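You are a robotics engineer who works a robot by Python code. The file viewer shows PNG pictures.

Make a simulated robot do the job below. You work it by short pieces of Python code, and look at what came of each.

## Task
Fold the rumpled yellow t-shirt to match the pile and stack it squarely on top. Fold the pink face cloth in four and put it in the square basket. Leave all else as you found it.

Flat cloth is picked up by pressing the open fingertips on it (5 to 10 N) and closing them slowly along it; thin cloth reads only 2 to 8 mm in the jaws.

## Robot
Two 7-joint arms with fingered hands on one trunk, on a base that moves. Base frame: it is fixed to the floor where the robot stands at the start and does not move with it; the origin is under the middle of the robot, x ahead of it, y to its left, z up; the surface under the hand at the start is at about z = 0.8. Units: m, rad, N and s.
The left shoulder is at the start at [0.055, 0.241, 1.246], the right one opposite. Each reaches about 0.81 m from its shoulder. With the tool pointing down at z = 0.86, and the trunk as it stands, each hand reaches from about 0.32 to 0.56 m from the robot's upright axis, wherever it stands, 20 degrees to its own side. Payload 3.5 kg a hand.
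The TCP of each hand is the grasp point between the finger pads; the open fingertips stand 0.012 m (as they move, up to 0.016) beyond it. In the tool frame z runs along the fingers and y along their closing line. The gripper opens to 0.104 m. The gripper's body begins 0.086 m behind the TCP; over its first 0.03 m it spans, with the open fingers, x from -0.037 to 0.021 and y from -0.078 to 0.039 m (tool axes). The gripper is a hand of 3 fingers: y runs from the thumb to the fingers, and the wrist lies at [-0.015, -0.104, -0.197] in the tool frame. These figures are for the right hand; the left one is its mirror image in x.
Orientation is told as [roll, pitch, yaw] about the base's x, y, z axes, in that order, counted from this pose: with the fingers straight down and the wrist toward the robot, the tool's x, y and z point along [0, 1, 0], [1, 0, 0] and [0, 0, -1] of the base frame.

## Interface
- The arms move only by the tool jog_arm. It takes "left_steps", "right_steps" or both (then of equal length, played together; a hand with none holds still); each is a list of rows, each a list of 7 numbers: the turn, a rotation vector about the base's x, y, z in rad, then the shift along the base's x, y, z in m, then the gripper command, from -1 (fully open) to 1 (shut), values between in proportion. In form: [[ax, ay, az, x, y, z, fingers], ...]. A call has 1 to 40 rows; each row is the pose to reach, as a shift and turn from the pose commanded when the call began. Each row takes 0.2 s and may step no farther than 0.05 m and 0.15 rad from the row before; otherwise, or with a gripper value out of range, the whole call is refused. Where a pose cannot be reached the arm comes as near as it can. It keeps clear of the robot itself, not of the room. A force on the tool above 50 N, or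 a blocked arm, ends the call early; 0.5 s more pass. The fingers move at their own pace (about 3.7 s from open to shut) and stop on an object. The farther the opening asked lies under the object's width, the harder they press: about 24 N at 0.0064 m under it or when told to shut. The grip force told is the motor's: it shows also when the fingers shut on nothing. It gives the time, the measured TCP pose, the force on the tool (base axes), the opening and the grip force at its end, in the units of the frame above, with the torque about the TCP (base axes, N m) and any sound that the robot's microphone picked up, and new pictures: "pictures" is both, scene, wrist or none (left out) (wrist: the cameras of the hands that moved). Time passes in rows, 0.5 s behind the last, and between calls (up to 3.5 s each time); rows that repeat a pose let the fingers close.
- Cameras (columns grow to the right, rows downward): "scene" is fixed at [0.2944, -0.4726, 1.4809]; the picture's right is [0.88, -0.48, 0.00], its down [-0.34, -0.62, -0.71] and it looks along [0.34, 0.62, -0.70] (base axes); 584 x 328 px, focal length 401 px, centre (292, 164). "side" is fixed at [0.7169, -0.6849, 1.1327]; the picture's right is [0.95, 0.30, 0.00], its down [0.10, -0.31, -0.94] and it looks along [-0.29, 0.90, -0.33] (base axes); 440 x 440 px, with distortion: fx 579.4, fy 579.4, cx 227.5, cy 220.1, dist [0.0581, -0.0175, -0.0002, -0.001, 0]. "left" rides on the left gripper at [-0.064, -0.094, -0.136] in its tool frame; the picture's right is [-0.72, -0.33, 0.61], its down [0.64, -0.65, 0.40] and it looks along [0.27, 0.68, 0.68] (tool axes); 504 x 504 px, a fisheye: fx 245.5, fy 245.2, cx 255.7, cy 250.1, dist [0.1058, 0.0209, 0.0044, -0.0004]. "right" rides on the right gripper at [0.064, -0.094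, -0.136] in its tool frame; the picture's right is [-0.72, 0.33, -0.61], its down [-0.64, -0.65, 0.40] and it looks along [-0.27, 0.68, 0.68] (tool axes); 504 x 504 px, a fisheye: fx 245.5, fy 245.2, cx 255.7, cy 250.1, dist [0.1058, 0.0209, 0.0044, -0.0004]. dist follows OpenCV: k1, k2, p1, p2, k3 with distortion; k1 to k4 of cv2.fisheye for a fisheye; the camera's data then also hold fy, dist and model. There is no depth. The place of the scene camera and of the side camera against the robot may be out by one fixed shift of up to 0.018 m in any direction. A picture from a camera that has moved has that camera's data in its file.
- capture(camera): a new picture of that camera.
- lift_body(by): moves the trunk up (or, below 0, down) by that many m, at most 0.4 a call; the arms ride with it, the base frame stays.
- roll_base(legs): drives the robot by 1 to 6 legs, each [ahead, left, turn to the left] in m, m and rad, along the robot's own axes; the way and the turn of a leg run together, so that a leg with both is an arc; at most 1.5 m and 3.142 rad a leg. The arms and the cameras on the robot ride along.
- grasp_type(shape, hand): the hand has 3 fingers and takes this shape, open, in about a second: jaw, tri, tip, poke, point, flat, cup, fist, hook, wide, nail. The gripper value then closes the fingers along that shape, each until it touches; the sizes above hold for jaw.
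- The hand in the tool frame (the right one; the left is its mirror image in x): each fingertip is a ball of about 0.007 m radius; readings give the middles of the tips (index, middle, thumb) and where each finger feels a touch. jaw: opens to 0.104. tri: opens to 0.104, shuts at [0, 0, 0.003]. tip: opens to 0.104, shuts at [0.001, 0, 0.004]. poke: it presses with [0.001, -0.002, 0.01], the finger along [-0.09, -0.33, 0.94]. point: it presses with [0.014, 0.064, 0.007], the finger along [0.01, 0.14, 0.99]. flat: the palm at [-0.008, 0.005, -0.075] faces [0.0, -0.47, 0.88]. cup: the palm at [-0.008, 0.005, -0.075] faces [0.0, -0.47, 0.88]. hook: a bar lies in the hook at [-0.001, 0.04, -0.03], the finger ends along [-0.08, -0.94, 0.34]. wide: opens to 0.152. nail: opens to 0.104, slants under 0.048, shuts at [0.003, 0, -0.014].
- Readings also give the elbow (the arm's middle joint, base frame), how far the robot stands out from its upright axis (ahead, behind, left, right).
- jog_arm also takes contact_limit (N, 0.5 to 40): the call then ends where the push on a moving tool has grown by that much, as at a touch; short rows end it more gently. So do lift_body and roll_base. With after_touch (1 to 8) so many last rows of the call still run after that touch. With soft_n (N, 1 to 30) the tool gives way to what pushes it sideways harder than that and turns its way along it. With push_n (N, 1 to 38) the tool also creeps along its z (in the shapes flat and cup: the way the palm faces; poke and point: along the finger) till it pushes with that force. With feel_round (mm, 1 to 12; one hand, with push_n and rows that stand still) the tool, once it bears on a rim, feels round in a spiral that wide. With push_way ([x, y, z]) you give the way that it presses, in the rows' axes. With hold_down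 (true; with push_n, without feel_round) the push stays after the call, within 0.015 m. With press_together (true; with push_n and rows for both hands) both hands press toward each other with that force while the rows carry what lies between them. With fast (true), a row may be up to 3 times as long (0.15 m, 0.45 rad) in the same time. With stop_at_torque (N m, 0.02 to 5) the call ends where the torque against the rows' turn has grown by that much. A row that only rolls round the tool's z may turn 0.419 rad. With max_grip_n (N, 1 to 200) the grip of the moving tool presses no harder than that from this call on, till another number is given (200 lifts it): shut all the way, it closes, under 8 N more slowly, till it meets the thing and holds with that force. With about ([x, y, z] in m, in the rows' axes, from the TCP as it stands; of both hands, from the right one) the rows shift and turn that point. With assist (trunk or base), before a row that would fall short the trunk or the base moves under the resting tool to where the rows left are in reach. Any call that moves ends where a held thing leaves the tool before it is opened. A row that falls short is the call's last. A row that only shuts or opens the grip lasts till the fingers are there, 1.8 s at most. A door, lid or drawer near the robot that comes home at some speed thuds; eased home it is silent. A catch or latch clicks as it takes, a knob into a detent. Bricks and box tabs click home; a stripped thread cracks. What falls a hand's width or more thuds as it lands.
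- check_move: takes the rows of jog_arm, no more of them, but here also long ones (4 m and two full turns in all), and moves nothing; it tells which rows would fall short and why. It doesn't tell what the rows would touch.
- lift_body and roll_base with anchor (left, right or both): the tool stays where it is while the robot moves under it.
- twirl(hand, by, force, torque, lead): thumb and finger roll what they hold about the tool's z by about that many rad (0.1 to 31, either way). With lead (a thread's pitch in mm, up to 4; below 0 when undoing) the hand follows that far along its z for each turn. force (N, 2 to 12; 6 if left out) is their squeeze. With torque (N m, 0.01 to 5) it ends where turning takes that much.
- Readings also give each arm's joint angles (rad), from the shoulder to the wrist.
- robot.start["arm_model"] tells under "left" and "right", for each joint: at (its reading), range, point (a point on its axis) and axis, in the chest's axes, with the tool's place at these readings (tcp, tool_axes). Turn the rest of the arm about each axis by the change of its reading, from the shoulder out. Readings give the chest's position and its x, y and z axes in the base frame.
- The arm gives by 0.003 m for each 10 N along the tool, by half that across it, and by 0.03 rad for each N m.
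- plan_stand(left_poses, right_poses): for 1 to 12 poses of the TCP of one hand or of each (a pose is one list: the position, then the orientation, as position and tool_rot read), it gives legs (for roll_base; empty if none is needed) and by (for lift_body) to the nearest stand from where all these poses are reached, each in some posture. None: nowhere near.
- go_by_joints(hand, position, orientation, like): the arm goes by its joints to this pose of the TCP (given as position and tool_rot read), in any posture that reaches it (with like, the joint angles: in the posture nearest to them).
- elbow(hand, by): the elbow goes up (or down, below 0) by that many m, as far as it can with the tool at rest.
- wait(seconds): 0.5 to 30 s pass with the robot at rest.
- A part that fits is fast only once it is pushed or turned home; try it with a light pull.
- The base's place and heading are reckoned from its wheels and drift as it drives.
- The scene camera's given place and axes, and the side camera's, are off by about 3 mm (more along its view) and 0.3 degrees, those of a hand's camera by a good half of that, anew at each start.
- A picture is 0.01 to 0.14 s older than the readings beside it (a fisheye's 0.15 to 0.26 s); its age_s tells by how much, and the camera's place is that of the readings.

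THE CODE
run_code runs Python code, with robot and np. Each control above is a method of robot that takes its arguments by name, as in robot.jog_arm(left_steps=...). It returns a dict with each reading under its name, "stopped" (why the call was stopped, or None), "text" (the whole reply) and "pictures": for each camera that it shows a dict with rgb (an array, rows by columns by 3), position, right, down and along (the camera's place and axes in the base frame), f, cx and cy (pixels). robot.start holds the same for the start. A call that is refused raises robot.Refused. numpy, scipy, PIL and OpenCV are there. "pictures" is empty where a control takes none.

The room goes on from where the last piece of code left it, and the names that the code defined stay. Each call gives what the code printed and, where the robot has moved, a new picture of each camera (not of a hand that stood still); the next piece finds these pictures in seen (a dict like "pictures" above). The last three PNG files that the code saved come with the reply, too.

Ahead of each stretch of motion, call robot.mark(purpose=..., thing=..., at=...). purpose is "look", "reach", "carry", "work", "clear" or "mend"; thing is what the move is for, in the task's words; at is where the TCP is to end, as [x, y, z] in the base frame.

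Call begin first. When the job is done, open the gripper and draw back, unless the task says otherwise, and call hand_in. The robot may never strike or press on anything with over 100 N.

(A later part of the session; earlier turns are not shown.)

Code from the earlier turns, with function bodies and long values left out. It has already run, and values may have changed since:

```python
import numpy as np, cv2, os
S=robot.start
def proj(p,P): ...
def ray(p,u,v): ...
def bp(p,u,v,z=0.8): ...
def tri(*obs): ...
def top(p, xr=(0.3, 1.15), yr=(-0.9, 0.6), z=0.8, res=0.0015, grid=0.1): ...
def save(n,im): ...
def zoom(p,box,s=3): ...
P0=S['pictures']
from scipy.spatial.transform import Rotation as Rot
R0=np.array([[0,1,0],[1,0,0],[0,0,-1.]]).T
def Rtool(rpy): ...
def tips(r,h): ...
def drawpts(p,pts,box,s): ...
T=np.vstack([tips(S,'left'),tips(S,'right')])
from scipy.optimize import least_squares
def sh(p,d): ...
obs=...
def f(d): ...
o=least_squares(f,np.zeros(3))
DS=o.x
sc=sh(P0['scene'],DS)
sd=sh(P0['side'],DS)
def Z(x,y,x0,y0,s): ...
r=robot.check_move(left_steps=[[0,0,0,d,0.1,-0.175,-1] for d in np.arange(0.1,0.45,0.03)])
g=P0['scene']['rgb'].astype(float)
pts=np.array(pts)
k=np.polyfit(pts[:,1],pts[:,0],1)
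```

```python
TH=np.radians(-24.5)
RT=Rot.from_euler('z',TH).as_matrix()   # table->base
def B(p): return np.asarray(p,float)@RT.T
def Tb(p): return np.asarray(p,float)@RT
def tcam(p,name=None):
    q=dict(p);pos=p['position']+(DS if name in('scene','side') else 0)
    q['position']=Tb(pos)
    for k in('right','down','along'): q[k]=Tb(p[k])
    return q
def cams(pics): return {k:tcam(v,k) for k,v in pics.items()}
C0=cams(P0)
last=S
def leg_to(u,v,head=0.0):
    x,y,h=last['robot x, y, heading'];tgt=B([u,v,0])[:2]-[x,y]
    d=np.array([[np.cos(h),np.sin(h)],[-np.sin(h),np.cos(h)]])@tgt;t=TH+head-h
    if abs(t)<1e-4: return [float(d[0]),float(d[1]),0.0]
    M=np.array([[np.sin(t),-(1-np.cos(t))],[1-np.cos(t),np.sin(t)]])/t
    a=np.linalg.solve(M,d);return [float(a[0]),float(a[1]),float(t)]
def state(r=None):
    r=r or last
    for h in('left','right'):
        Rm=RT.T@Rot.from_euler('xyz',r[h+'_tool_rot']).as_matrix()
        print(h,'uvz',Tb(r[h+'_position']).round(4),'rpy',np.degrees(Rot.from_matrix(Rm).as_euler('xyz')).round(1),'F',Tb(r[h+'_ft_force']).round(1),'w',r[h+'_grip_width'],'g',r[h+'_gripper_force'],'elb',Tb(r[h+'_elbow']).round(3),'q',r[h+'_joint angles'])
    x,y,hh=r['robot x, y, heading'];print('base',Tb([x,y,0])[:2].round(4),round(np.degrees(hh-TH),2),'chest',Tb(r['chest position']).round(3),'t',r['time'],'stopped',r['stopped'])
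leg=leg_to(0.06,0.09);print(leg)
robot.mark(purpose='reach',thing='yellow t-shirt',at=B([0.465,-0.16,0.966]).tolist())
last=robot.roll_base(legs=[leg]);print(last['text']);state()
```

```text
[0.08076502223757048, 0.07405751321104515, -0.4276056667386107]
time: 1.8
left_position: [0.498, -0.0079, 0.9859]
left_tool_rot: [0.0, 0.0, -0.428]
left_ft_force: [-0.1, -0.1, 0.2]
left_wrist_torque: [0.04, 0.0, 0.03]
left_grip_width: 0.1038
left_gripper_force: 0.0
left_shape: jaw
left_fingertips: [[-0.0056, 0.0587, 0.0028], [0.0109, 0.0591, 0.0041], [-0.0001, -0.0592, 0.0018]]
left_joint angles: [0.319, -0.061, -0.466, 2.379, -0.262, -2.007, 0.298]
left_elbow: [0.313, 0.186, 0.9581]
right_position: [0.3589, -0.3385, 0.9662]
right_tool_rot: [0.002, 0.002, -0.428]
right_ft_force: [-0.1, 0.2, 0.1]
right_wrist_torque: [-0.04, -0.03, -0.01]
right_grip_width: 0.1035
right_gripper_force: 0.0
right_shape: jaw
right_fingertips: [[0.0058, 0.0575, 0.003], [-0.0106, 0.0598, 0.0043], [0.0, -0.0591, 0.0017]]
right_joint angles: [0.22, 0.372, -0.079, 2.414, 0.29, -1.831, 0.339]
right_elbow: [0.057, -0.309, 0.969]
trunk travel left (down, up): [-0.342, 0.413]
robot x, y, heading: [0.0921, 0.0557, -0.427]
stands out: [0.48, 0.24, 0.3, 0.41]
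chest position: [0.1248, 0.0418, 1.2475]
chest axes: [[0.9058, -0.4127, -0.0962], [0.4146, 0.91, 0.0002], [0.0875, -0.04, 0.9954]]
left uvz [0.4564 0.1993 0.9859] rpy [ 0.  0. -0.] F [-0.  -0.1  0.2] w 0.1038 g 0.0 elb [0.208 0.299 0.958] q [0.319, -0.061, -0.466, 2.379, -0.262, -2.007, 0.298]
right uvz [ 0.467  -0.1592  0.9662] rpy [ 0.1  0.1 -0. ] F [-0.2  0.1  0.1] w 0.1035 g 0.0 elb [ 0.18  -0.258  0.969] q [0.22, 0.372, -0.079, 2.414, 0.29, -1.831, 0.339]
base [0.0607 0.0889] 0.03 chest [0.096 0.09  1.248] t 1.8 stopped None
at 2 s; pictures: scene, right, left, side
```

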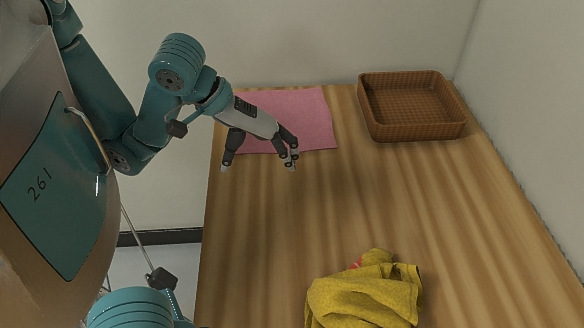

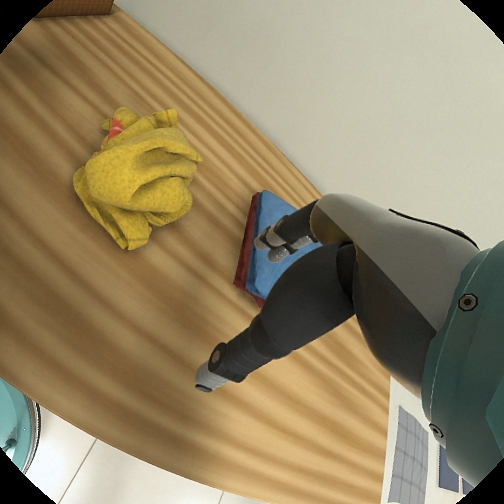

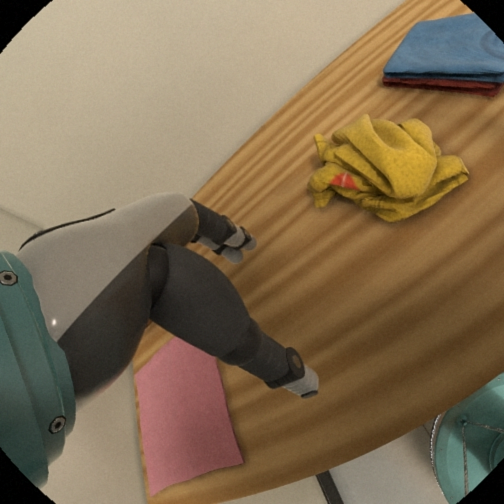

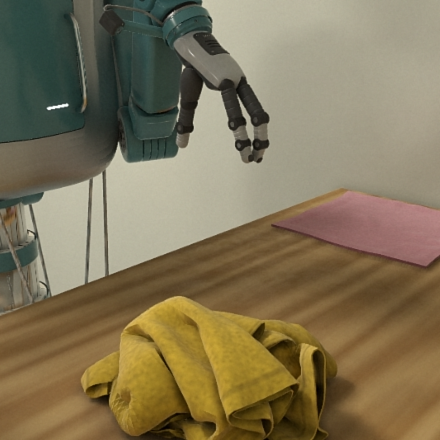

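```python
C1=cams(seen)
def persp(p,target,fov=0.5,n=700,up=(0,0,1)):
    # virtual pinhole camera at p looking at target, upright
    a=np.asarray(target,float)-p['position'];a/=np.linalg.norm(a)
    r=np.cross(a,up);r/=np.linalg.norm(r);d=np.cross(a,r)
    f=n/2/np.tan(fov/2)
    q=dict(position=p['position'],right=r,down=d,along=a,f=f,cx=n/2,cy=n/2)
    uu,vv=np.meshgrid(np.arange(n),np.arange(n))
    D=((uu.ravel()-n/2)/f)[:,None]*r+((vv.ravel()-n/2)/f)[:,None]*d+a
    uv=proj(p,p['position']+D).astype(np.float32)
    q['rgb']=cv2.remap(np.ascontiguousarray(p['rgb']),uv[:,0].reshape(n,n),uv[:,1].reshape(n,n),cv2.INTER_LANCZOS4)
    return q
pile=[0.73,-0.29,0.82]
V1=persp(C1['left'],pile,0.6);V2=persp(C0['right'],pile,0.75);V3=persp(C1['right'],pile,0.75)
save('a',np.hstack([V1['rgb'],V2['rgb']]))
heap=[0.64,0.02,0.84]
H1=persp(C1['left'],heap,0.75);H2=persp(C1['right'],heap,0.75)
save('b',np.hstack([H1['rgb'],H2['rgb']]))
save('c',np.hstack([top(c,(0.5,0.95),(-0.5,-0.1),0.835,0.0008,0.05) for c in(C1['left'],C0['right'],C1['right'])]))
```

```text
at 2 s; pictures: a.png, b.png, c.png
```

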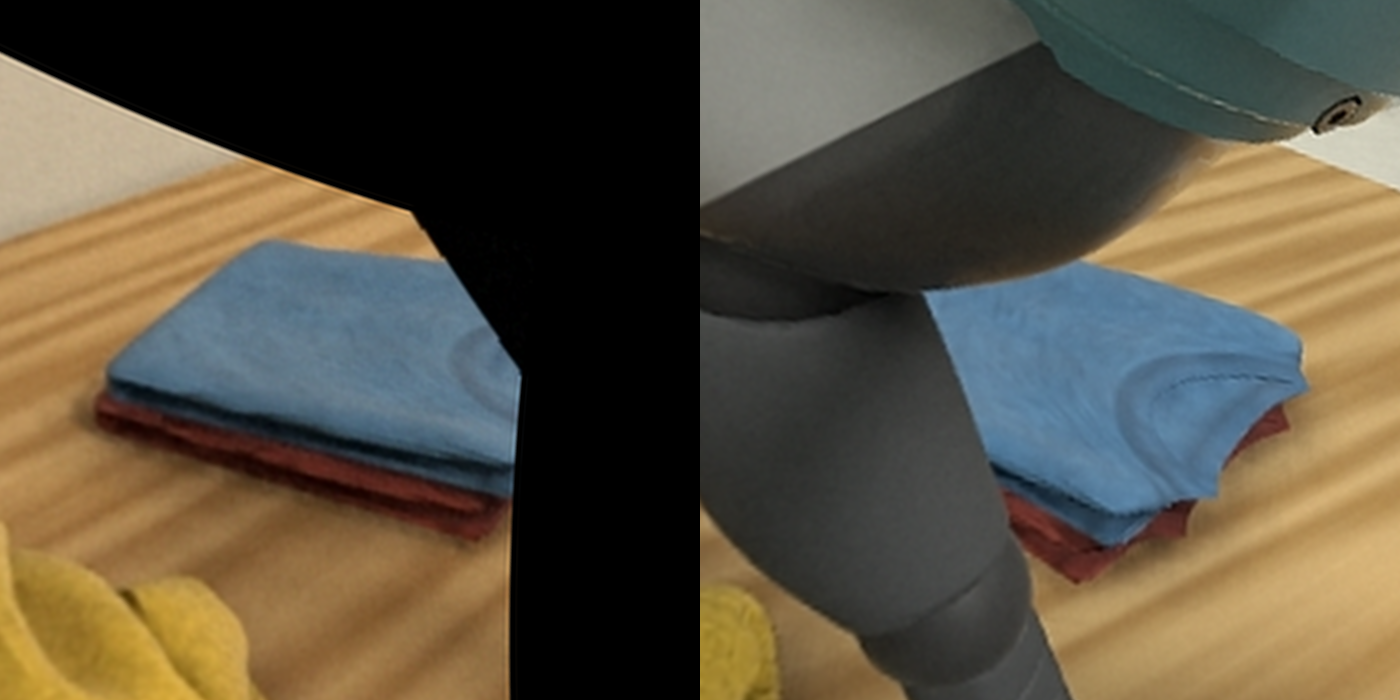

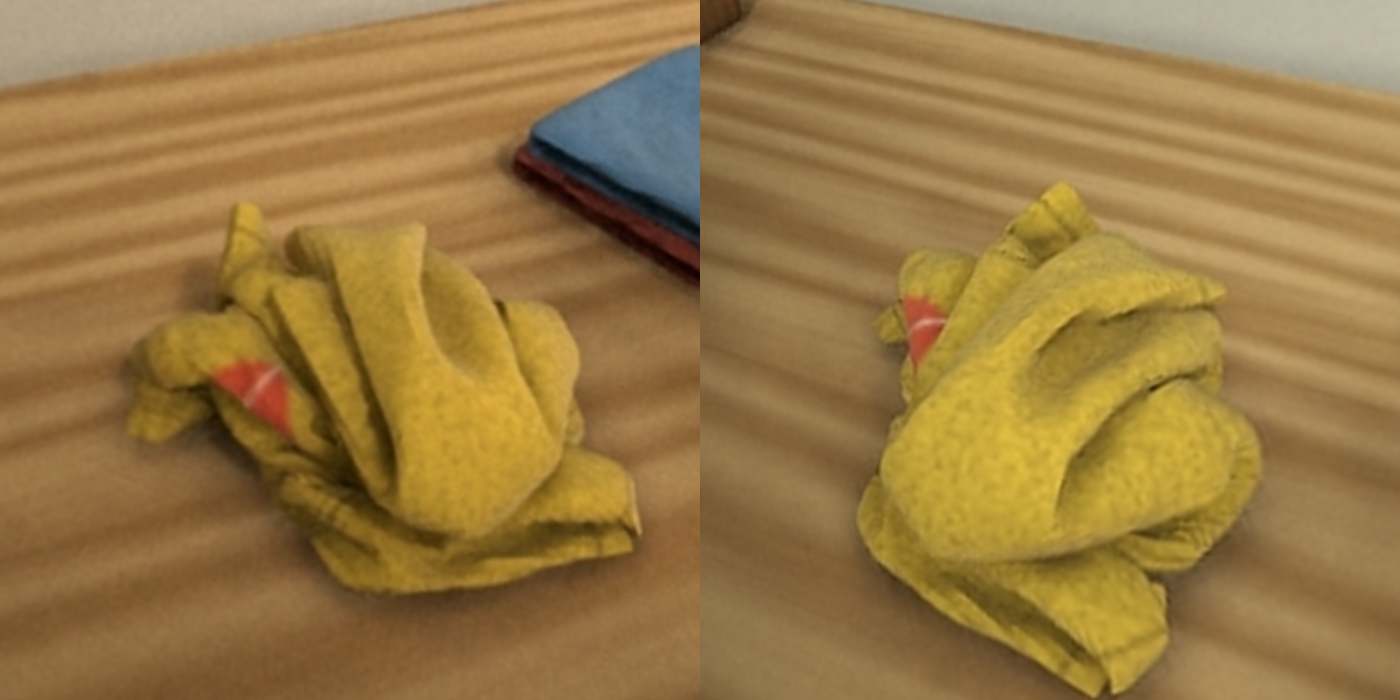

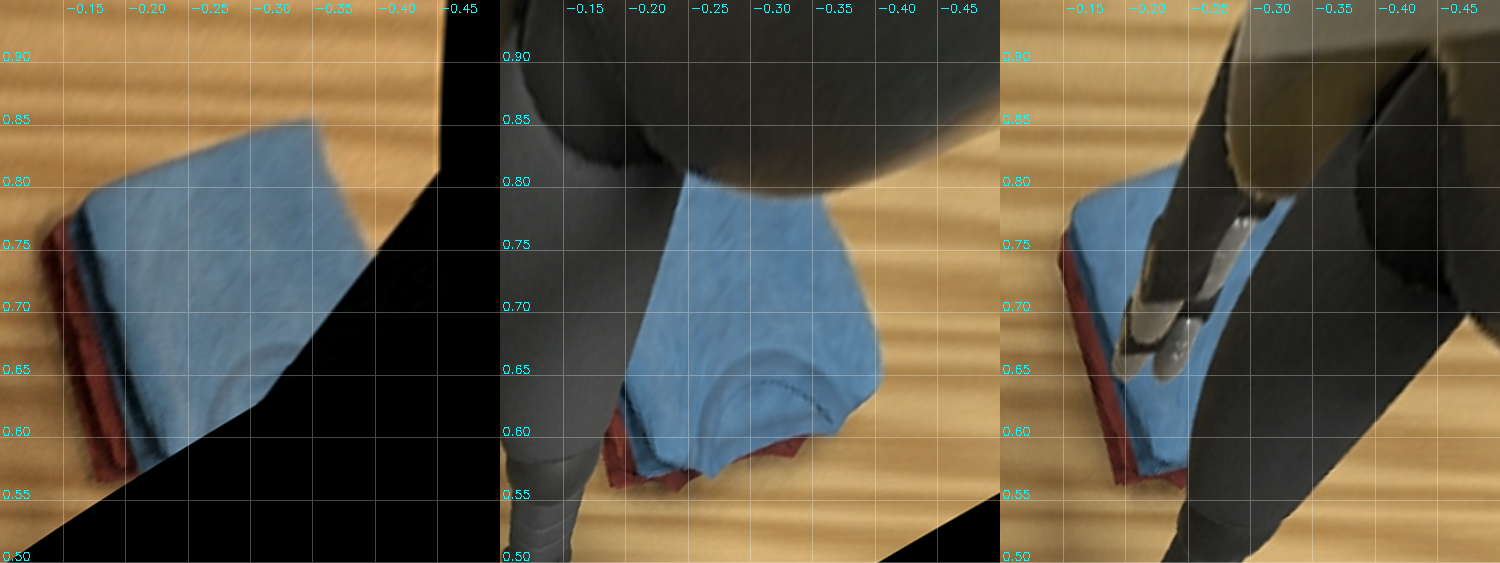

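```python
def ttips(h,r=None): return Tb(tips(r or last,h))
T1=np.vstack([ttips('left'),ttips('right')])
a=drawpts(C1['scene'],T1,(210,130,310,190),6);b=drawpts(C1['side'],T1,(160,100,280,190),4)
save('a',np.hstack([a,b]))
t1=[0.545,-0.02,0.81]
A=[persp(c,t1,f,500) for c,f in((C1['left'],0.45),(C1['right'],0.5),(C0['right'],0.5))]
save('b',np.hstack([x['rgb'] for x in A]))
t2=[0.67,0.11,0.82]
Bv=[persp(c,t2,f,500) for c,f in((C1['left'],0.35),(C0['left'],0.3),(C1['right'],0.3),(C0['right'],0.3),(C1['scene'],0.18),(C1['side'],0.25))]
save('c',np.vstack([np.hstack([x['rgb'] for x in Bv[:3]]),np.hstack([x['rgb'] for x in Bv[3:]])]))
```

```text
at 2 s; pictures: a.png, b.png, c.png
```

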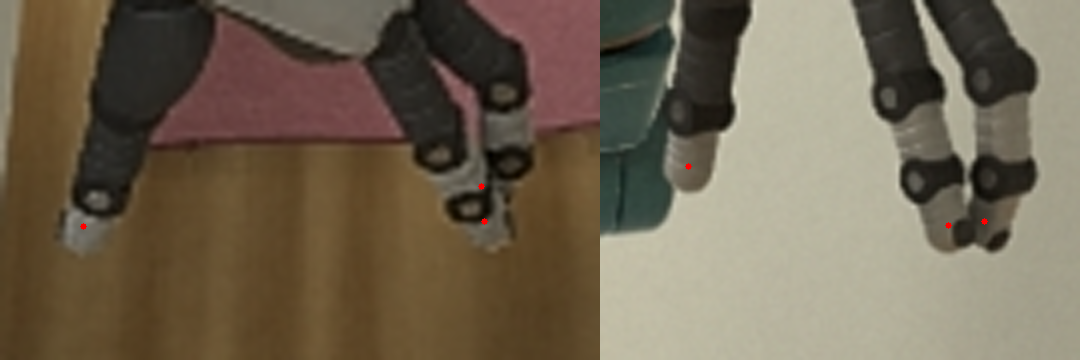

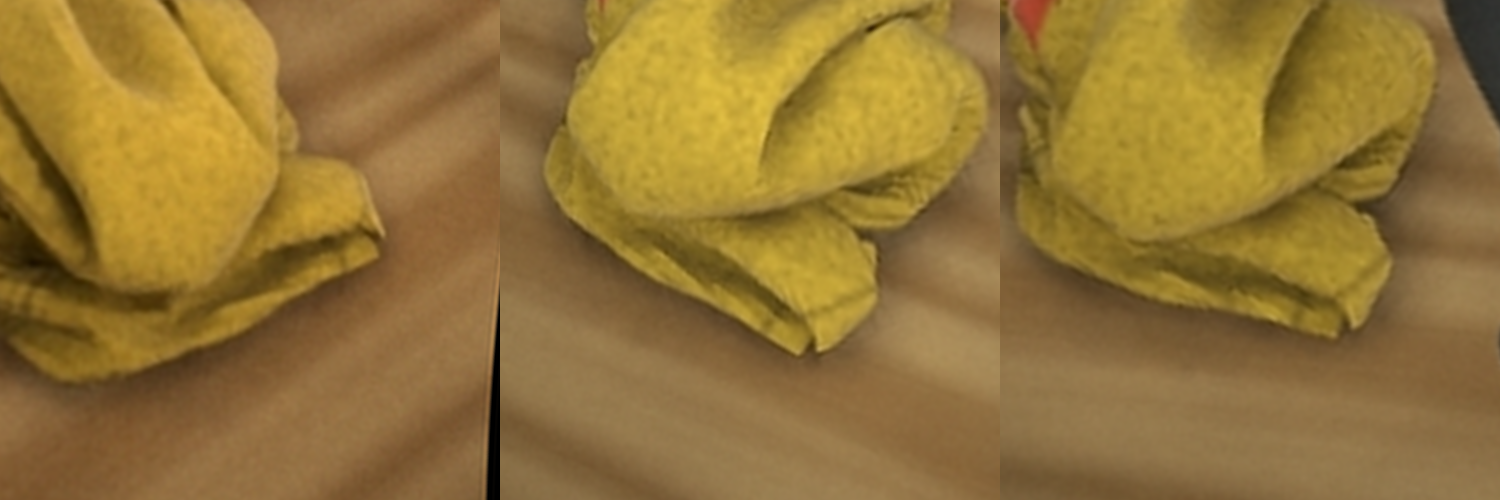

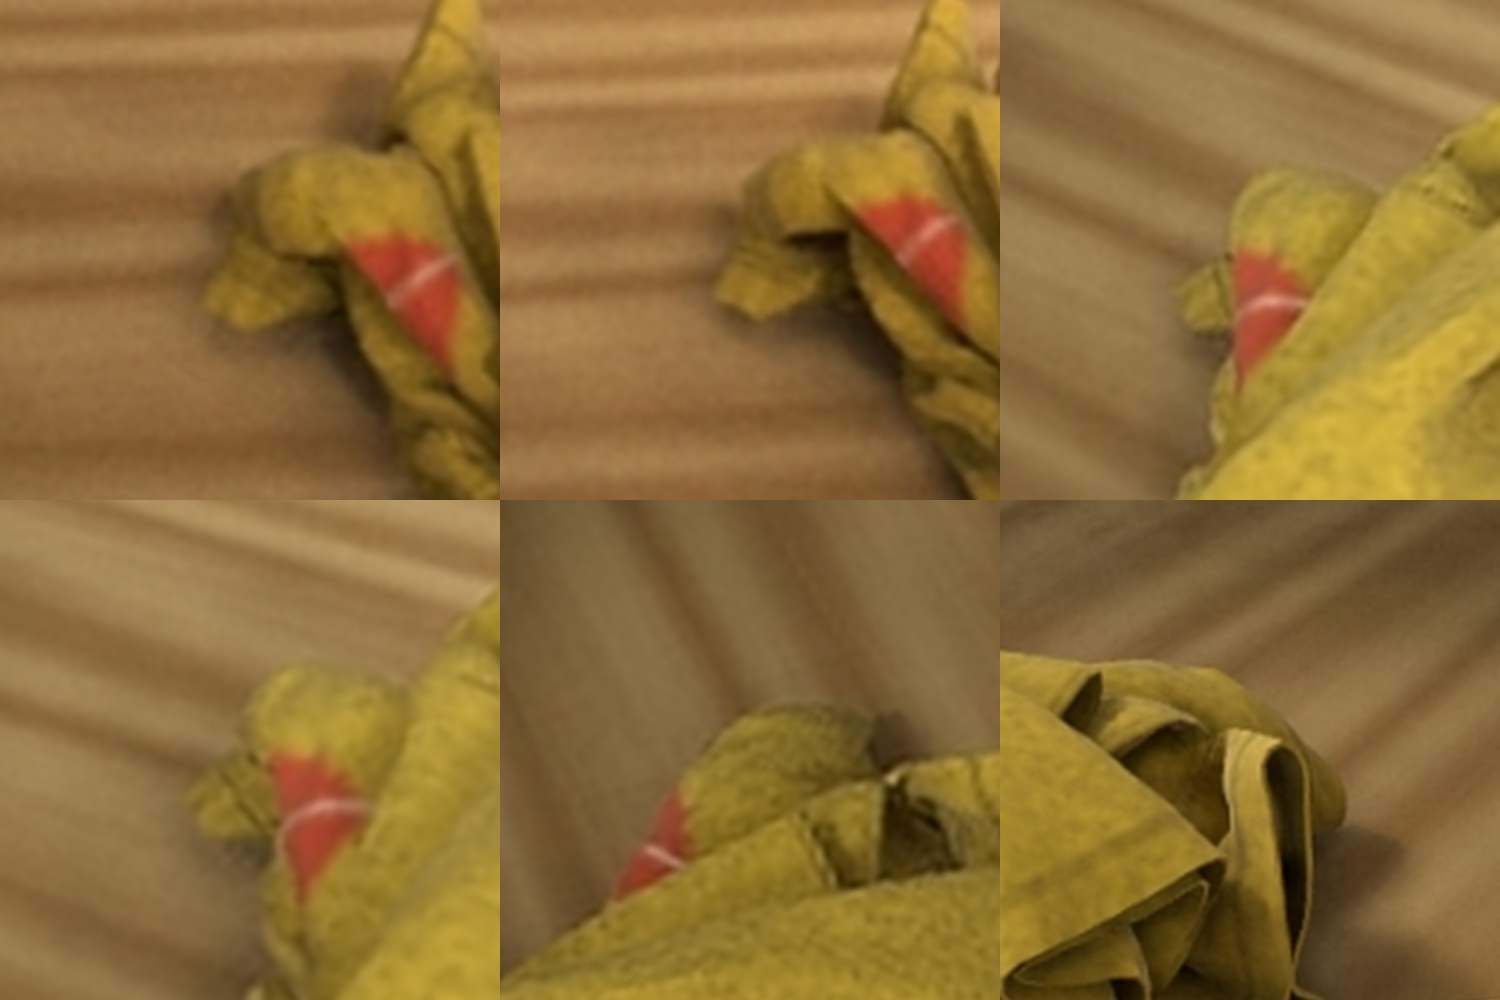

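```python
print('c1',tri((A[0],383,237),(A[1],318,350),(A[2],352,328)))
print('c2',tri((A[0],378,258),(A[1],303,354),(A[2],336,336)))
print('far',tri((A[0],363,172),(A[1],376,270),(A[2],390,262)))
print('elbow pt',tri((A[0],62,380),(A[1],47,165),(A[2],20,225)))
print('lobe',bp(A[1],405,228,0.805),bp(A[1],340,222,0.805),bp(A[1],375,243,0.803))
print('tab',tri((Bv[0],245,330),(Bv[1],255,320),(Bv[2],210,332),(Bv[3],225,338)))
save('a',np.hstack([top(c,(0.45,0.8),(-0.15,0.2),0.815,0.0007,0.05) for c in(C1['left'],C1['right'],C0['right'])]))
AM=S['arm_model']
def fk(h,q):
    m=AM[h];p=np.array(m['tcp']);Rm=np.array(m['tool_axes']).T;el=np.array(m['point'][3]);wr=np.array(m['point'][5])
    for i in range(6,-1,-1):
        a=np.array(m['axis'][i]);a=a/np.linalg.norm(a);o=np.array(m['point'][i]);Q=Rot.from_rotvec(a*(q[i]-m['at'][i])).as_matrix()
        p=o+Q@(p-o);Rm=Q@Rm
        if i<3: el=o+Q@(el-o)
        if i<5: wr=o+Q@(wr-o)
    return p,Rm,el,wr
def Rt(rpy_deg): return Rot.from_euler('xyz',rpy_deg,degrees=True).as_matrix()   # orientation in table frame, counted from fingers-down
def ik(h,p,rpy,q0=None,chest=None):
    cp,cR=chest or (Tb(last['chest position']),RT.T@np.array(last['chest axes']).T)
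    pt=cR.T@(np.array(p)-cp);Rg=cR.T@Rt(rpy)@R0
    rg=np.array(AM[h]['range']);q0=np.clip(np.array(q0 if q0 is not None else last[h+'_joint angles']),rg[:,0]+1e-3,rg[:,1]-1e-3)
    def f(q):
        a,b,_,_=fk(h,q);return np.r_[a-pt,0.2*Rot.from_matrix(b@Rg.T).as_rotvec(),0.002*(q-q0)]
    o=least_squares(f,q0,bounds=(rg[:,0],rg[:,1]));a,b,el,wr=fk(h,o.x)
    return o.x.round(2),round(float(np.linalg.norm(o.fun[:6])),4),(cp+cR@el).round(3),(cp+cR@wr).round(3)
for p,rpy in [([0.55,-0.04,0.81],[0,0,0]),([0.55,0.05,1.3],[0,0,0]),([0.55,0.05,1.3],[0,-45,0]),([0.55,0.05,1.4],[0,-60,20]),([0.55,0.05,1.5],[0,-70,20])]:
    print(p,rpy,ik('right',p,rpy))
```

```text
c1 (array([ 0.51540157, -0.05731585,  0.81504839]), [0.0002891044833878528, 9.068985968796319e-05, 0.000342867932835191])
c2 (array([ 0.51361414, -0.05256711,  0.81028831]), [0.0010599829654270596, 0.0007454394607078349, 0.00044773194183675316])
far (array([ 0.53831141, -0.06672054,  0.82695177]), [0.002294179603851391, 0.00546335261443582, 0.0033371685110752287])
elbow pt (array([0.54458807, 0.06258143, 0.81318845]), [0.00215012953877507, 0.00207129596464203, 0.00035965266635791906])
lobe [ 0.57964122 -0.06679131  0.805     ] [ 0.57250711 -0.04404885  0.805     ] [ 0.57033159 -0.05872394  0.803     ]
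tab (array([0.6538821 , 0.11113933, 0.80214284]), [0.0017616689016234177, 0.0022565715214526148, 0.0013804388405191071, 0.0016592848686371483])
[0.55, -0.04, 0.81] [0, 0, 0] (array([ 0.28,  0.11, -0.43,  1.74, -0.1 , -1.28,  0.46]), 0.0, array([ 0.197, -0.172,  0.954]), array([ 0.446, -0.055,  1.007]))
[0.55, 0.05, 1.3] [0, 0, 0] (array([ 1.91,  0.2 , -1.  ,  1.55,  1.12, -2.01,  1.13]), 0.0001, array([ 0.404, -0.188,  1.333]), array([0.446, 0.035, 1.497]))
[0.55, 0.05, 1.3] [0, -45, 0] (array([ 1.14, -0.16, -0.65,  2.21, -0.38, -1.96,  0.43]), 0.0, array([ 0.383, -0.086,  1.118]), array([0.337, 0.035, 1.366]))
[0.55, 0.05, 1.4] [0, -60, 20] (array([ 1.23, -0.09, -0.38,  2.25,  0.06, -1.65,  0.33]), 0.0, array([ 0.399, -0.114,  1.144]), array([ 0.346, -0.04 ,  1.408]))
[0.55, 0.05, 1.5] [0, -70, 20] (array([ 1.45, -0.11, -0.33,  2.09,  0.07, -1.53,  0.33]), 0.0, array([ 0.414, -0.109,  1.206]), array([ 0.347, -0.04 ,  1.469]))
at 2 s; pictures: a.png
```

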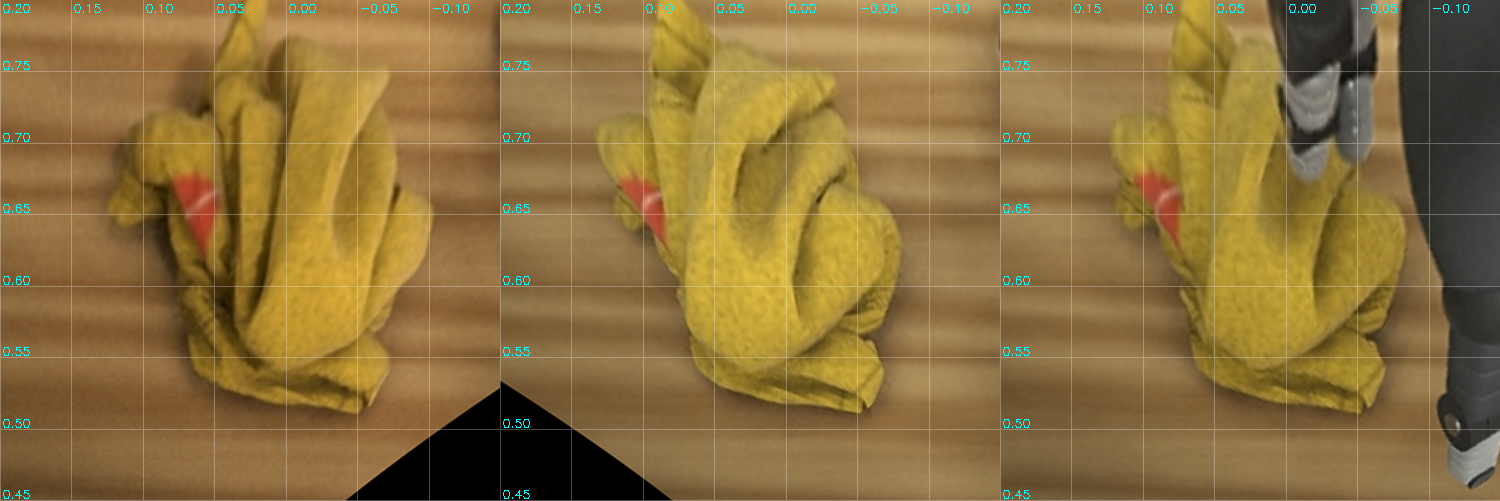

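```python
from scipy.interpolate import PchipInterpolator
G={'left':-1.0,'right':-1.0}
def gv(w): return float(np.clip(1-2*w/0.104,-1,1))
def cur(h):
    Rm=RT.T@Rot.from_euler('xyz',last[h+'_tool_rot']).as_matrix()
    return Tb(last[h+'_position']),Rm
def currpy(h): return np.degrees(Rot.from_matrix(cur(h)[1]).as_euler('xyz'))
def plan(wp,step=0.04,astep=0.12,ease=True,hold=0):
    # wp: {hand:[(pos|None,rpy|None,grip|None),...]} in table axes
    n=len(next(iter(wp.values())));K={}
    for h,w in wp.items():
        p,Rm=cur(h);ks=[np.r_[p,0,0,0,G[h]]]
        for pos,rpy,g in w:
            k=ks[-1].copy()
            if pos is not None:k[:3]=pos
            if rpy is not None:
                Q=rpy if np.ndim(rpy)==2 else Rt(rpy)
                k[3:6]=Rot.from_matrix(Q@Rm.T).as_rotvec()
            if g is not None:k[6]=g
            ks.append(k)
        K[h]=np.array(ks)
    def cost(D): return np.max([np.maximum(np.linalg.norm(np.diff(d[:,:3],axis=0),axis=1)/step,np.linalg.norm(np.diff(d[:,3:6],axis=0),axis=1)/astep) for d in D],axis=0)
    s=np.r_[0,np.cumsum(np.maximum(cost(list(K.values())),0.05))]
    F={h:PchipInterpolator(s,k) for h,k in K.items()}
    sd_=np.linspace(0,s[-1],600);c=np.r_[0,np.cumsum(cost([f(sd_) for f in F.values()])+1e-9)]
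    L=c[-1]
    if ease and L>2:
        N=int(np.ceil(L+1.2));w=np.ones(N);w[0]=0.5;w[-1]=0.35
    else:
        N=max(1,int(np.ceil(L)));w=np.ones(N)
    ss=np.interp(np.cumsum(w)/w.sum()*L,c,sd_);out={}
    for h,f in F.items():
        X=f(ss);p=K[h][0,:3]
        rows=[np.r_[B(x[3:6]),B(x[:3]-p),np.clip(x[6],-1,1)].tolist() for x in X]
        out[h+'_steps']=rows+[rows[-1]]*hold
    return out
def run(rows,**kw):
    global last
    last=robot.jog_arm(**rows,**kw)
    for h in G:
        if h+'_steps' in rows:G[h]=rows[h+'_steps'][-1][6]
    if last['stopped']:print('STOPPED',last['stopped'])
    for l in last['text'].split('\n'):
        if any(w in l for w in('short','sound','touch','note','slip','left the')):print('>>',l)
    return last
def move(left=None,right=None,step=0.04,astep=0.12,ease=True,hold=0,check=False,**kw):
    wp={h:w for h,w in(('left',left),('right',right)) if w}
    rows=plan(wp,step,astep,ease,hold)
    if check:
        print(len(next(iter(rows.values()))),'rows;',robot.check_move(**rows)['text']);return
    return run(rows,**kw)
def mark(purpose,thing,at): robot.mark(purpose=purpose,thing=thing,at=B(at).tolist())
w=[([0.51,-0.06,0.90],[0,0,0],gv(0.06)),([0.522,-0.04,0.85],[0,0,0],gv(0.04))]
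move(right=w,check=True)
mark('reach','yellow t-shirt sleeve',[0.522,-0.04,0.815])
move(right=w,step=0.025);state();print(ttips('right'))
```

```text
6 rows; every row is in reach
right fingertips at the last pose, as now bent (base frame): [[0.514, -0.271, 0.847], [0.508, -0.287, 0.846], [0.405, -0.228, 0.848]]
left uvz [0.4569 0.1996 0.9857] rpy [ 0.  0. -0.] F [-0.2 -0.1 -0.1] w 0.1038 g 0.1 elb [0.209 0.299 0.958] q [0.321, -0.061, -0.466, 2.381, -0.262, -2.007, 0.298]
right uvz [ 0.5222 -0.04    0.8499] rpy [ 0.   0.2 -0.1] F [-0.2  0.1  0.5] w 0.0425 g 5.0 elb [ 0.2   -0.207  0.959] q [0.298, 0.236, -0.536, 1.951, -0.037, -1.456, 0.585]
base [0.0608 0.0891] 0.03 chest [0.097 0.09  1.247] t 4.0 stopped None
[[ 0.54911638 -0.03477937  0.84569243]
 [ 0.55019244 -0.05108089  0.84538804]
 [ 0.49361243 -0.03990198  0.84661443]]
at 4 s; pictures: scene, right, side
```

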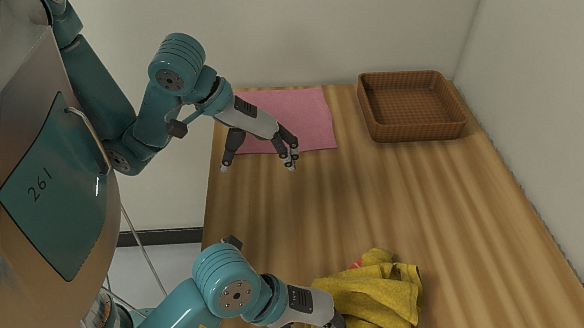

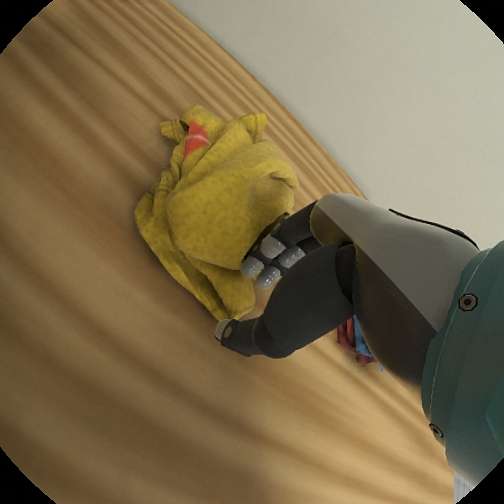

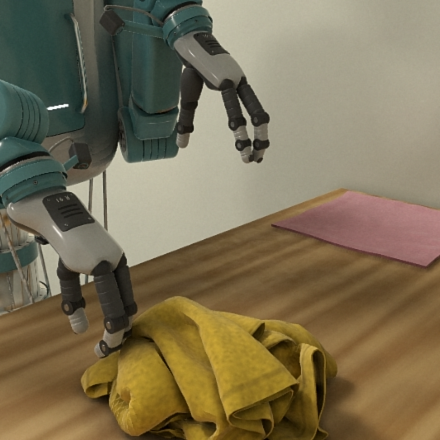

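```python
move(right=[([0.522,-0.042,0.822],None,None)],step=0.015)
move(right=[([0.522,-0.042,0.800],None,None)],step=0.004,ease=False,contact_limit=5);state();print(ttips('right'))
```

```text
STOPPED stopped in row 4 (right hand): the force on the tool changed by as much as was asked; the commanded pose now lies on the row's line, as far along as the tool got
left uvz [0.4566 0.1997 0.9857] rpy [ 0.  0. -0.] F [ 0.2 -0.  -0.1] w 0.1038 g 0.0 elb [0.209 0.299 0.958] q [0.319, -0.061, -0.466, 2.379, -0.262, -2.007, 0.298]
right uvz [ 0.5226 -0.0415  0.8165] rpy [ 0.1 -0.4 -0.1] F [-0.5  0.1  2.4] w 0.0387 g 0.0 elb [ 0.188 -0.207  0.956] q [0.255, 0.239, -0.541, 1.871, -0.068, -1.33, 0.604]
base [0.0608 0.0891] 0.03 chest [0.096 0.09  1.247] t 6.7 stopped stopped in row 4 (right hand): the force on the tool changed by as much as was asked; the commanded pose now lies on the row's line, as far along as the tool got
[[ 0.54951002 -0.03626059  0.81259901]
 [ 0.54948208 -0.05346174  0.81316459]
 [ 0.49469456 -0.04078716  0.81370617]]
at 7 s; pictures: scene, right, side
```

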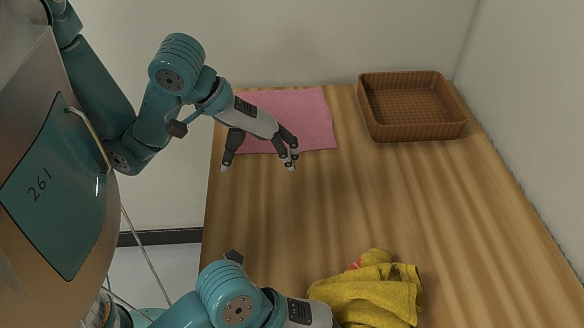

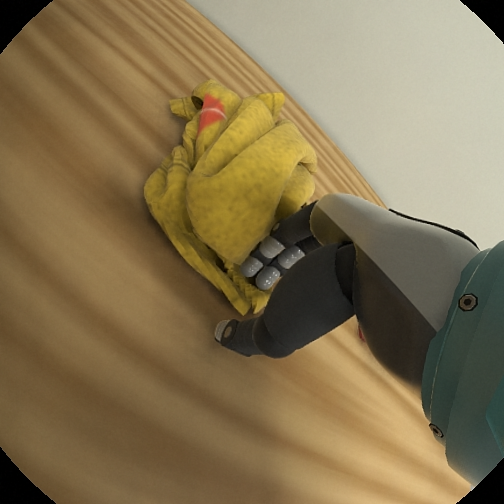

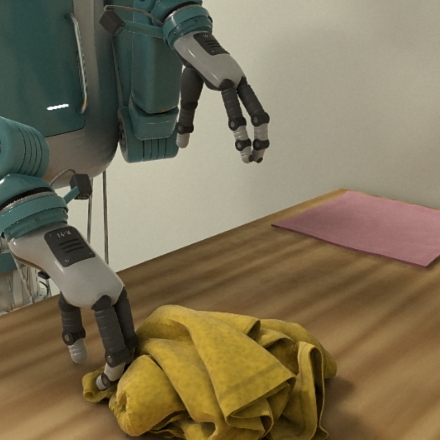

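```python
def pinch(hands,push=6,pre=3,n=8,g=1.0,**kw):
    rows={}
    for h in hands:
        gs=[G[h]]*pre+list(np.linspace(G[h],g,n+1)[1:])+[g]*2
        rows[h+'_steps']=[[0,0,0,0,0,0,float(x)] for x in gs]
    return run(rows,push_n=push,**kw)
pinch(['right']);state();print(ttips('right'));print(last['text'])
```

```text
left uvz [0.4565 0.1999 0.9858] rpy [-0.  -0.1 -0. ] F [-0.2 -0.3  0.1] w 0.1038 g 0.0 elb [0.209 0.299 0.958] q [0.319, -0.061, -0.466, 2.379, -0.262, -2.007, 0.298]
right uvz [ 0.5225 -0.0405  0.8135] rpy [-0.  -0.4 -0. ] F [-0.3  1.9  6. ] w 0.0077 g 24.2 elb [ 0.188 -0.207  0.956] q [0.255, 0.237, -0.545, 1.861, -0.072, -1.319, 0.604]
base [0.0608 0.0891] 0.03 chest [0.096 0.091 1.247] t 10.9 stopped None
[[ 0.53124527 -0.03915883  0.81056097]
 [ 0.53153225 -0.05085894  0.81176304]
 [ 0.51942964 -0.04225417  0.81257832]]
time: 10.9
left_position: [0.4983, -0.0074, 0.9858]
left_tool_rot: [0.0, -0.002, -0.428]
left_ft_force: [-0.3, -0.2, 0.1]
left_mean force: [-0.01, -0.12, -0.04]
left_wrist_torque: [0.04, -0.04, 0.03]
left_grip_width: 0.1038
left_gripper_force: 0.0
left_shape: jaw
left_fingertips: [[-0.0056, 0.0587, 0.0028], [0.0109, 0.0591, 0.0041], [-0.0001, -0.0592, 0.0018]]
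left_joint angles: [0.319, -0.061, -0.466, 2.379, -0.262, -2.007, 0.298]
left_elbow: [0.314, 0.186, 0.958]
right_position: [0.4587, -0.2535, 0.8135]
right_tool_rot: [0.0, -0.007, -0.428]
right_ft_force: [0.5, 1.9, 6.0]
right_mean force: [0.54, 0.13, 4.99]
right_wrist_torque: [-0.07, -0.11, -0.01]
right_grip_width: 0.0077
right_gripper_force: 24.2
right_shape: jaw
right_fingertips: [[0.0013, 0.0087, 0.003], [-0.0104, 0.009, 0.0018], [-0.0018, -0.0031, 0.0009]]
right_joint angles: [0.255, 0.237, -0.545, 1.861, -0.072, -1.319, 0.604]
right_elbow: [0.085, -0.266, 0.956]
right joints allow a turn about the tool's z of: [0.698, -3.665]
trunk travel left (down, up): [-0.341, 0.413]
robot x, y, heading: [0.0923, 0.0558, -0.427]
stands out: [0.51, 0.24, 0.3, 0.36]
chest position: [0.1253, 0.0424, 1.2473]
chest axes: [[0.9056, -0.413, -0.0963], [0.415, 0.9098, -0.0003], [0.0877, -0.0397, 0.9954]]
at 11 s; pictures: scene, right, side
```

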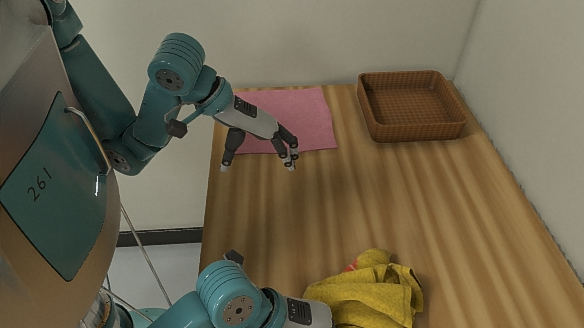

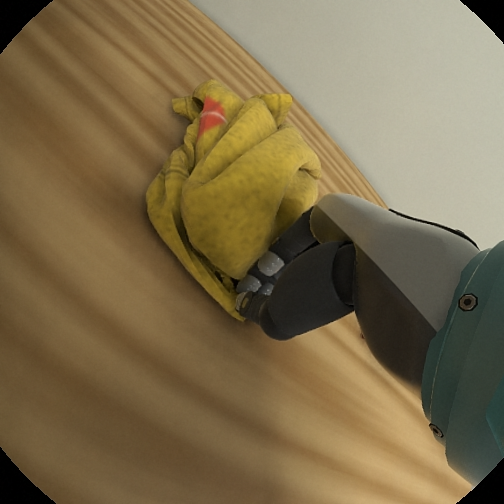

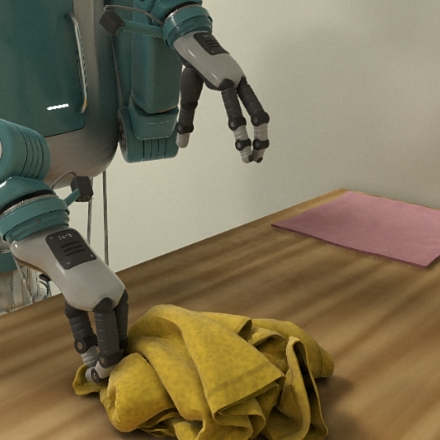

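```python
w=[([0.53,-0.03,0.90],[0,0,0],None),([0.57,0.0,1.10],[0,-15,0],None),([0.60,0.03,1.30],[0,-45,0],None)]
move(right=w,check=True)
mark('work','yellow t-shirt',w[-1][0])
move(right=w,step=0.03);state()
```

```text
14 rows; every row is in reach
right fingertips at the last pose, as now bent (base frame): [[0.566, -0.224, 1.301], [0.56, -0.236, 1.302], [0.554, -0.223, 1.295]]
left uvz [0.4569 0.1995 0.9856] rpy [ 0.  0. -0.] F [0.  0.  0.2] w 0.1038 g 0.0 elb [0.209 0.299 0.958] q [0.319, -0.061, -0.466, 2.379, -0.262, -2.007, 0.298]
right uvz [0.5991 0.0285 1.297 ] rpy [ -0.1 -44.5   0.1] F [-1.1 -0.1 -0.7] w 0.0059 g 24.1 elb [ 0.409 -0.198  1.183] q [1.393, 0.229, -0.845, 2.108, 0.058, -1.852, 0.881]
base [0.0608 0.0891] 0.03 chest [0.097 0.09  1.247] t 15.2 stopped None
at 15 s; pictures: scene, right, side
```

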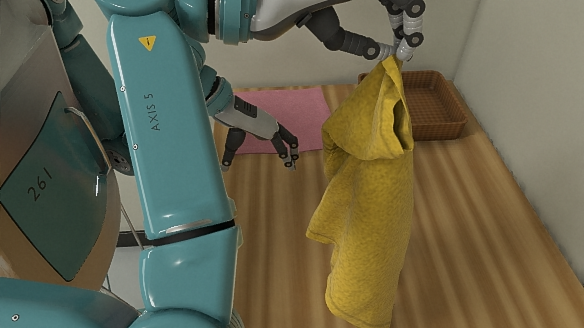

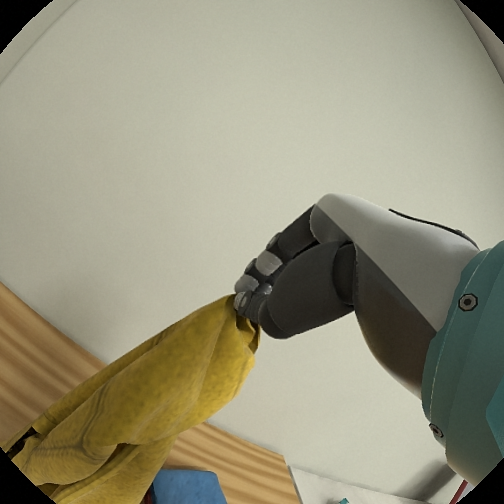

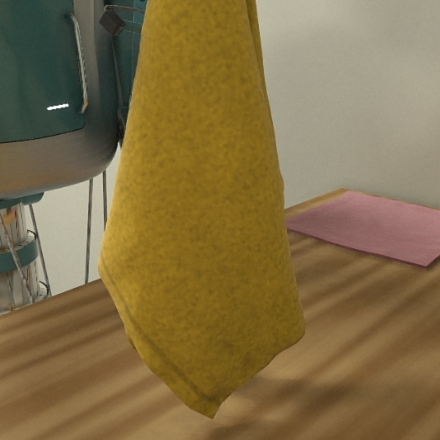

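```python
def snap(names=('scene','side','left','right')):
    out={}
    for n in names:
        r=robot.capture(camera=n);out[n]=tcam(r['pictures'][n],n)
    return out
C2=snap()
L=persp(C2['left'],[0.6,0.03,1.03],1.5,900)
save('a',L['rgb'])
save('b',zoom(C2['scene'],(270,30,450,328),3.5))
R_=persp(C2['right'],[0.6,0.03,1.17],1.3,900);save('c',R_['rgb'])
```

```text
at 19 s; pictures: a.png, b.png, c.png
```

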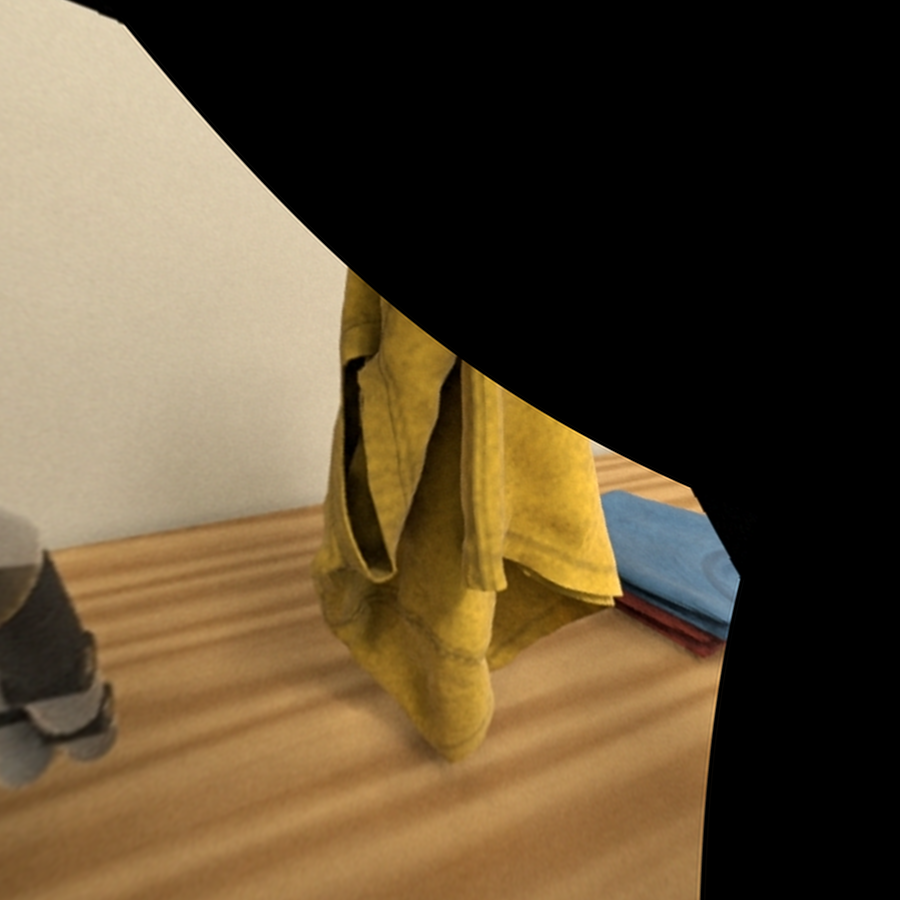

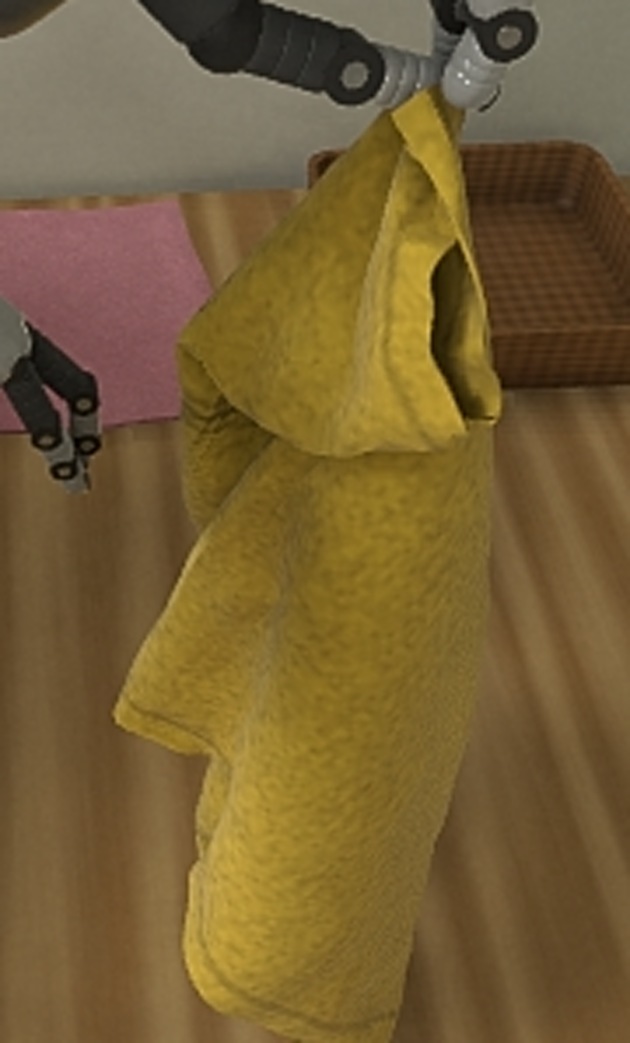

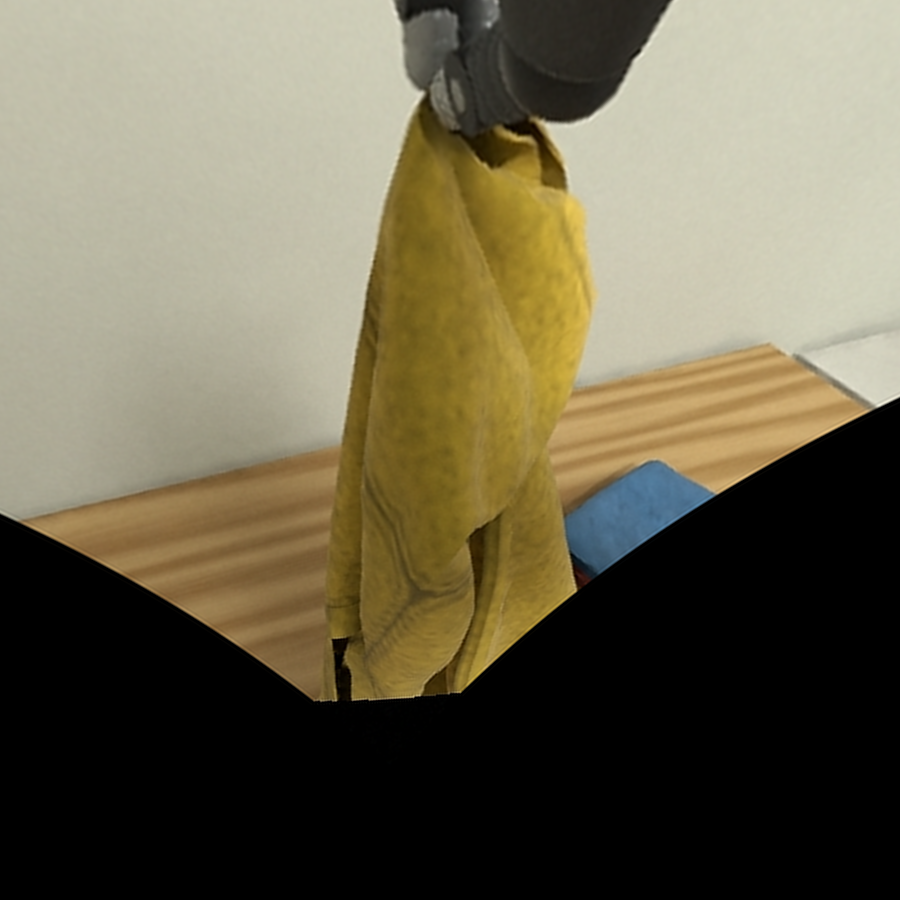

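```python
sd2=C2['side'];sc2=C2['scene']
def epi(p,u,v,q,im,box=(0,0),s=1,col=(255,0,0)):
    d=ray(p,u,v);P=p['position']+np.linspace(0.15,1.1,200)[:,None]*d
    for a in proj(q,P):
        if a[0]>-1e3: cv2.circle(im,(int((a[0]+0.5-box[0])*s),int((a[1]+0.5-box[1])*s)),1,col,-1)
im=zoom(sd2,(60,0,340,440),2.2).copy();im2=zoom(sc2,(270,30,450,328),3.25).copy()[:968]
cols=[(255,0,0),(0,255,0),(0,0,255),(255,255,255),(0,255,255),(255,0,255)]
for (u,v),c in zip([(455,762),(620,600),(487,590),(314,575),(382,582),(492,668)],cols):
    epi(L,u,v,sd2,im,(60,0),2.2,c);epi(L,u,v,sc2,im2,(270,30),3.25,c)
save('a',np.hstack([im,im2]))
print(tri((L,455,762),(sd2,213,418)))
print(tri((L,620,600),(sd2,99,272),(sc2,*Z(115,715,270,30,3.5))))
L2=persp(C2['left'],[0.6,0.03,0.97],0.85,900);save('b',L2['rgb'])
```

```text
(array([0.61811199, 0.02043277, 0.76142945]), [0.0027076904373503166, 0.0027076904373501904])
(array([ 0.52082792, -0.00535394,  0.9577667 ]), [0.02411626399133494, 0.055096461739142386, 0.05850121137204093])
at 19 s; pictures: a.png, b.png
```

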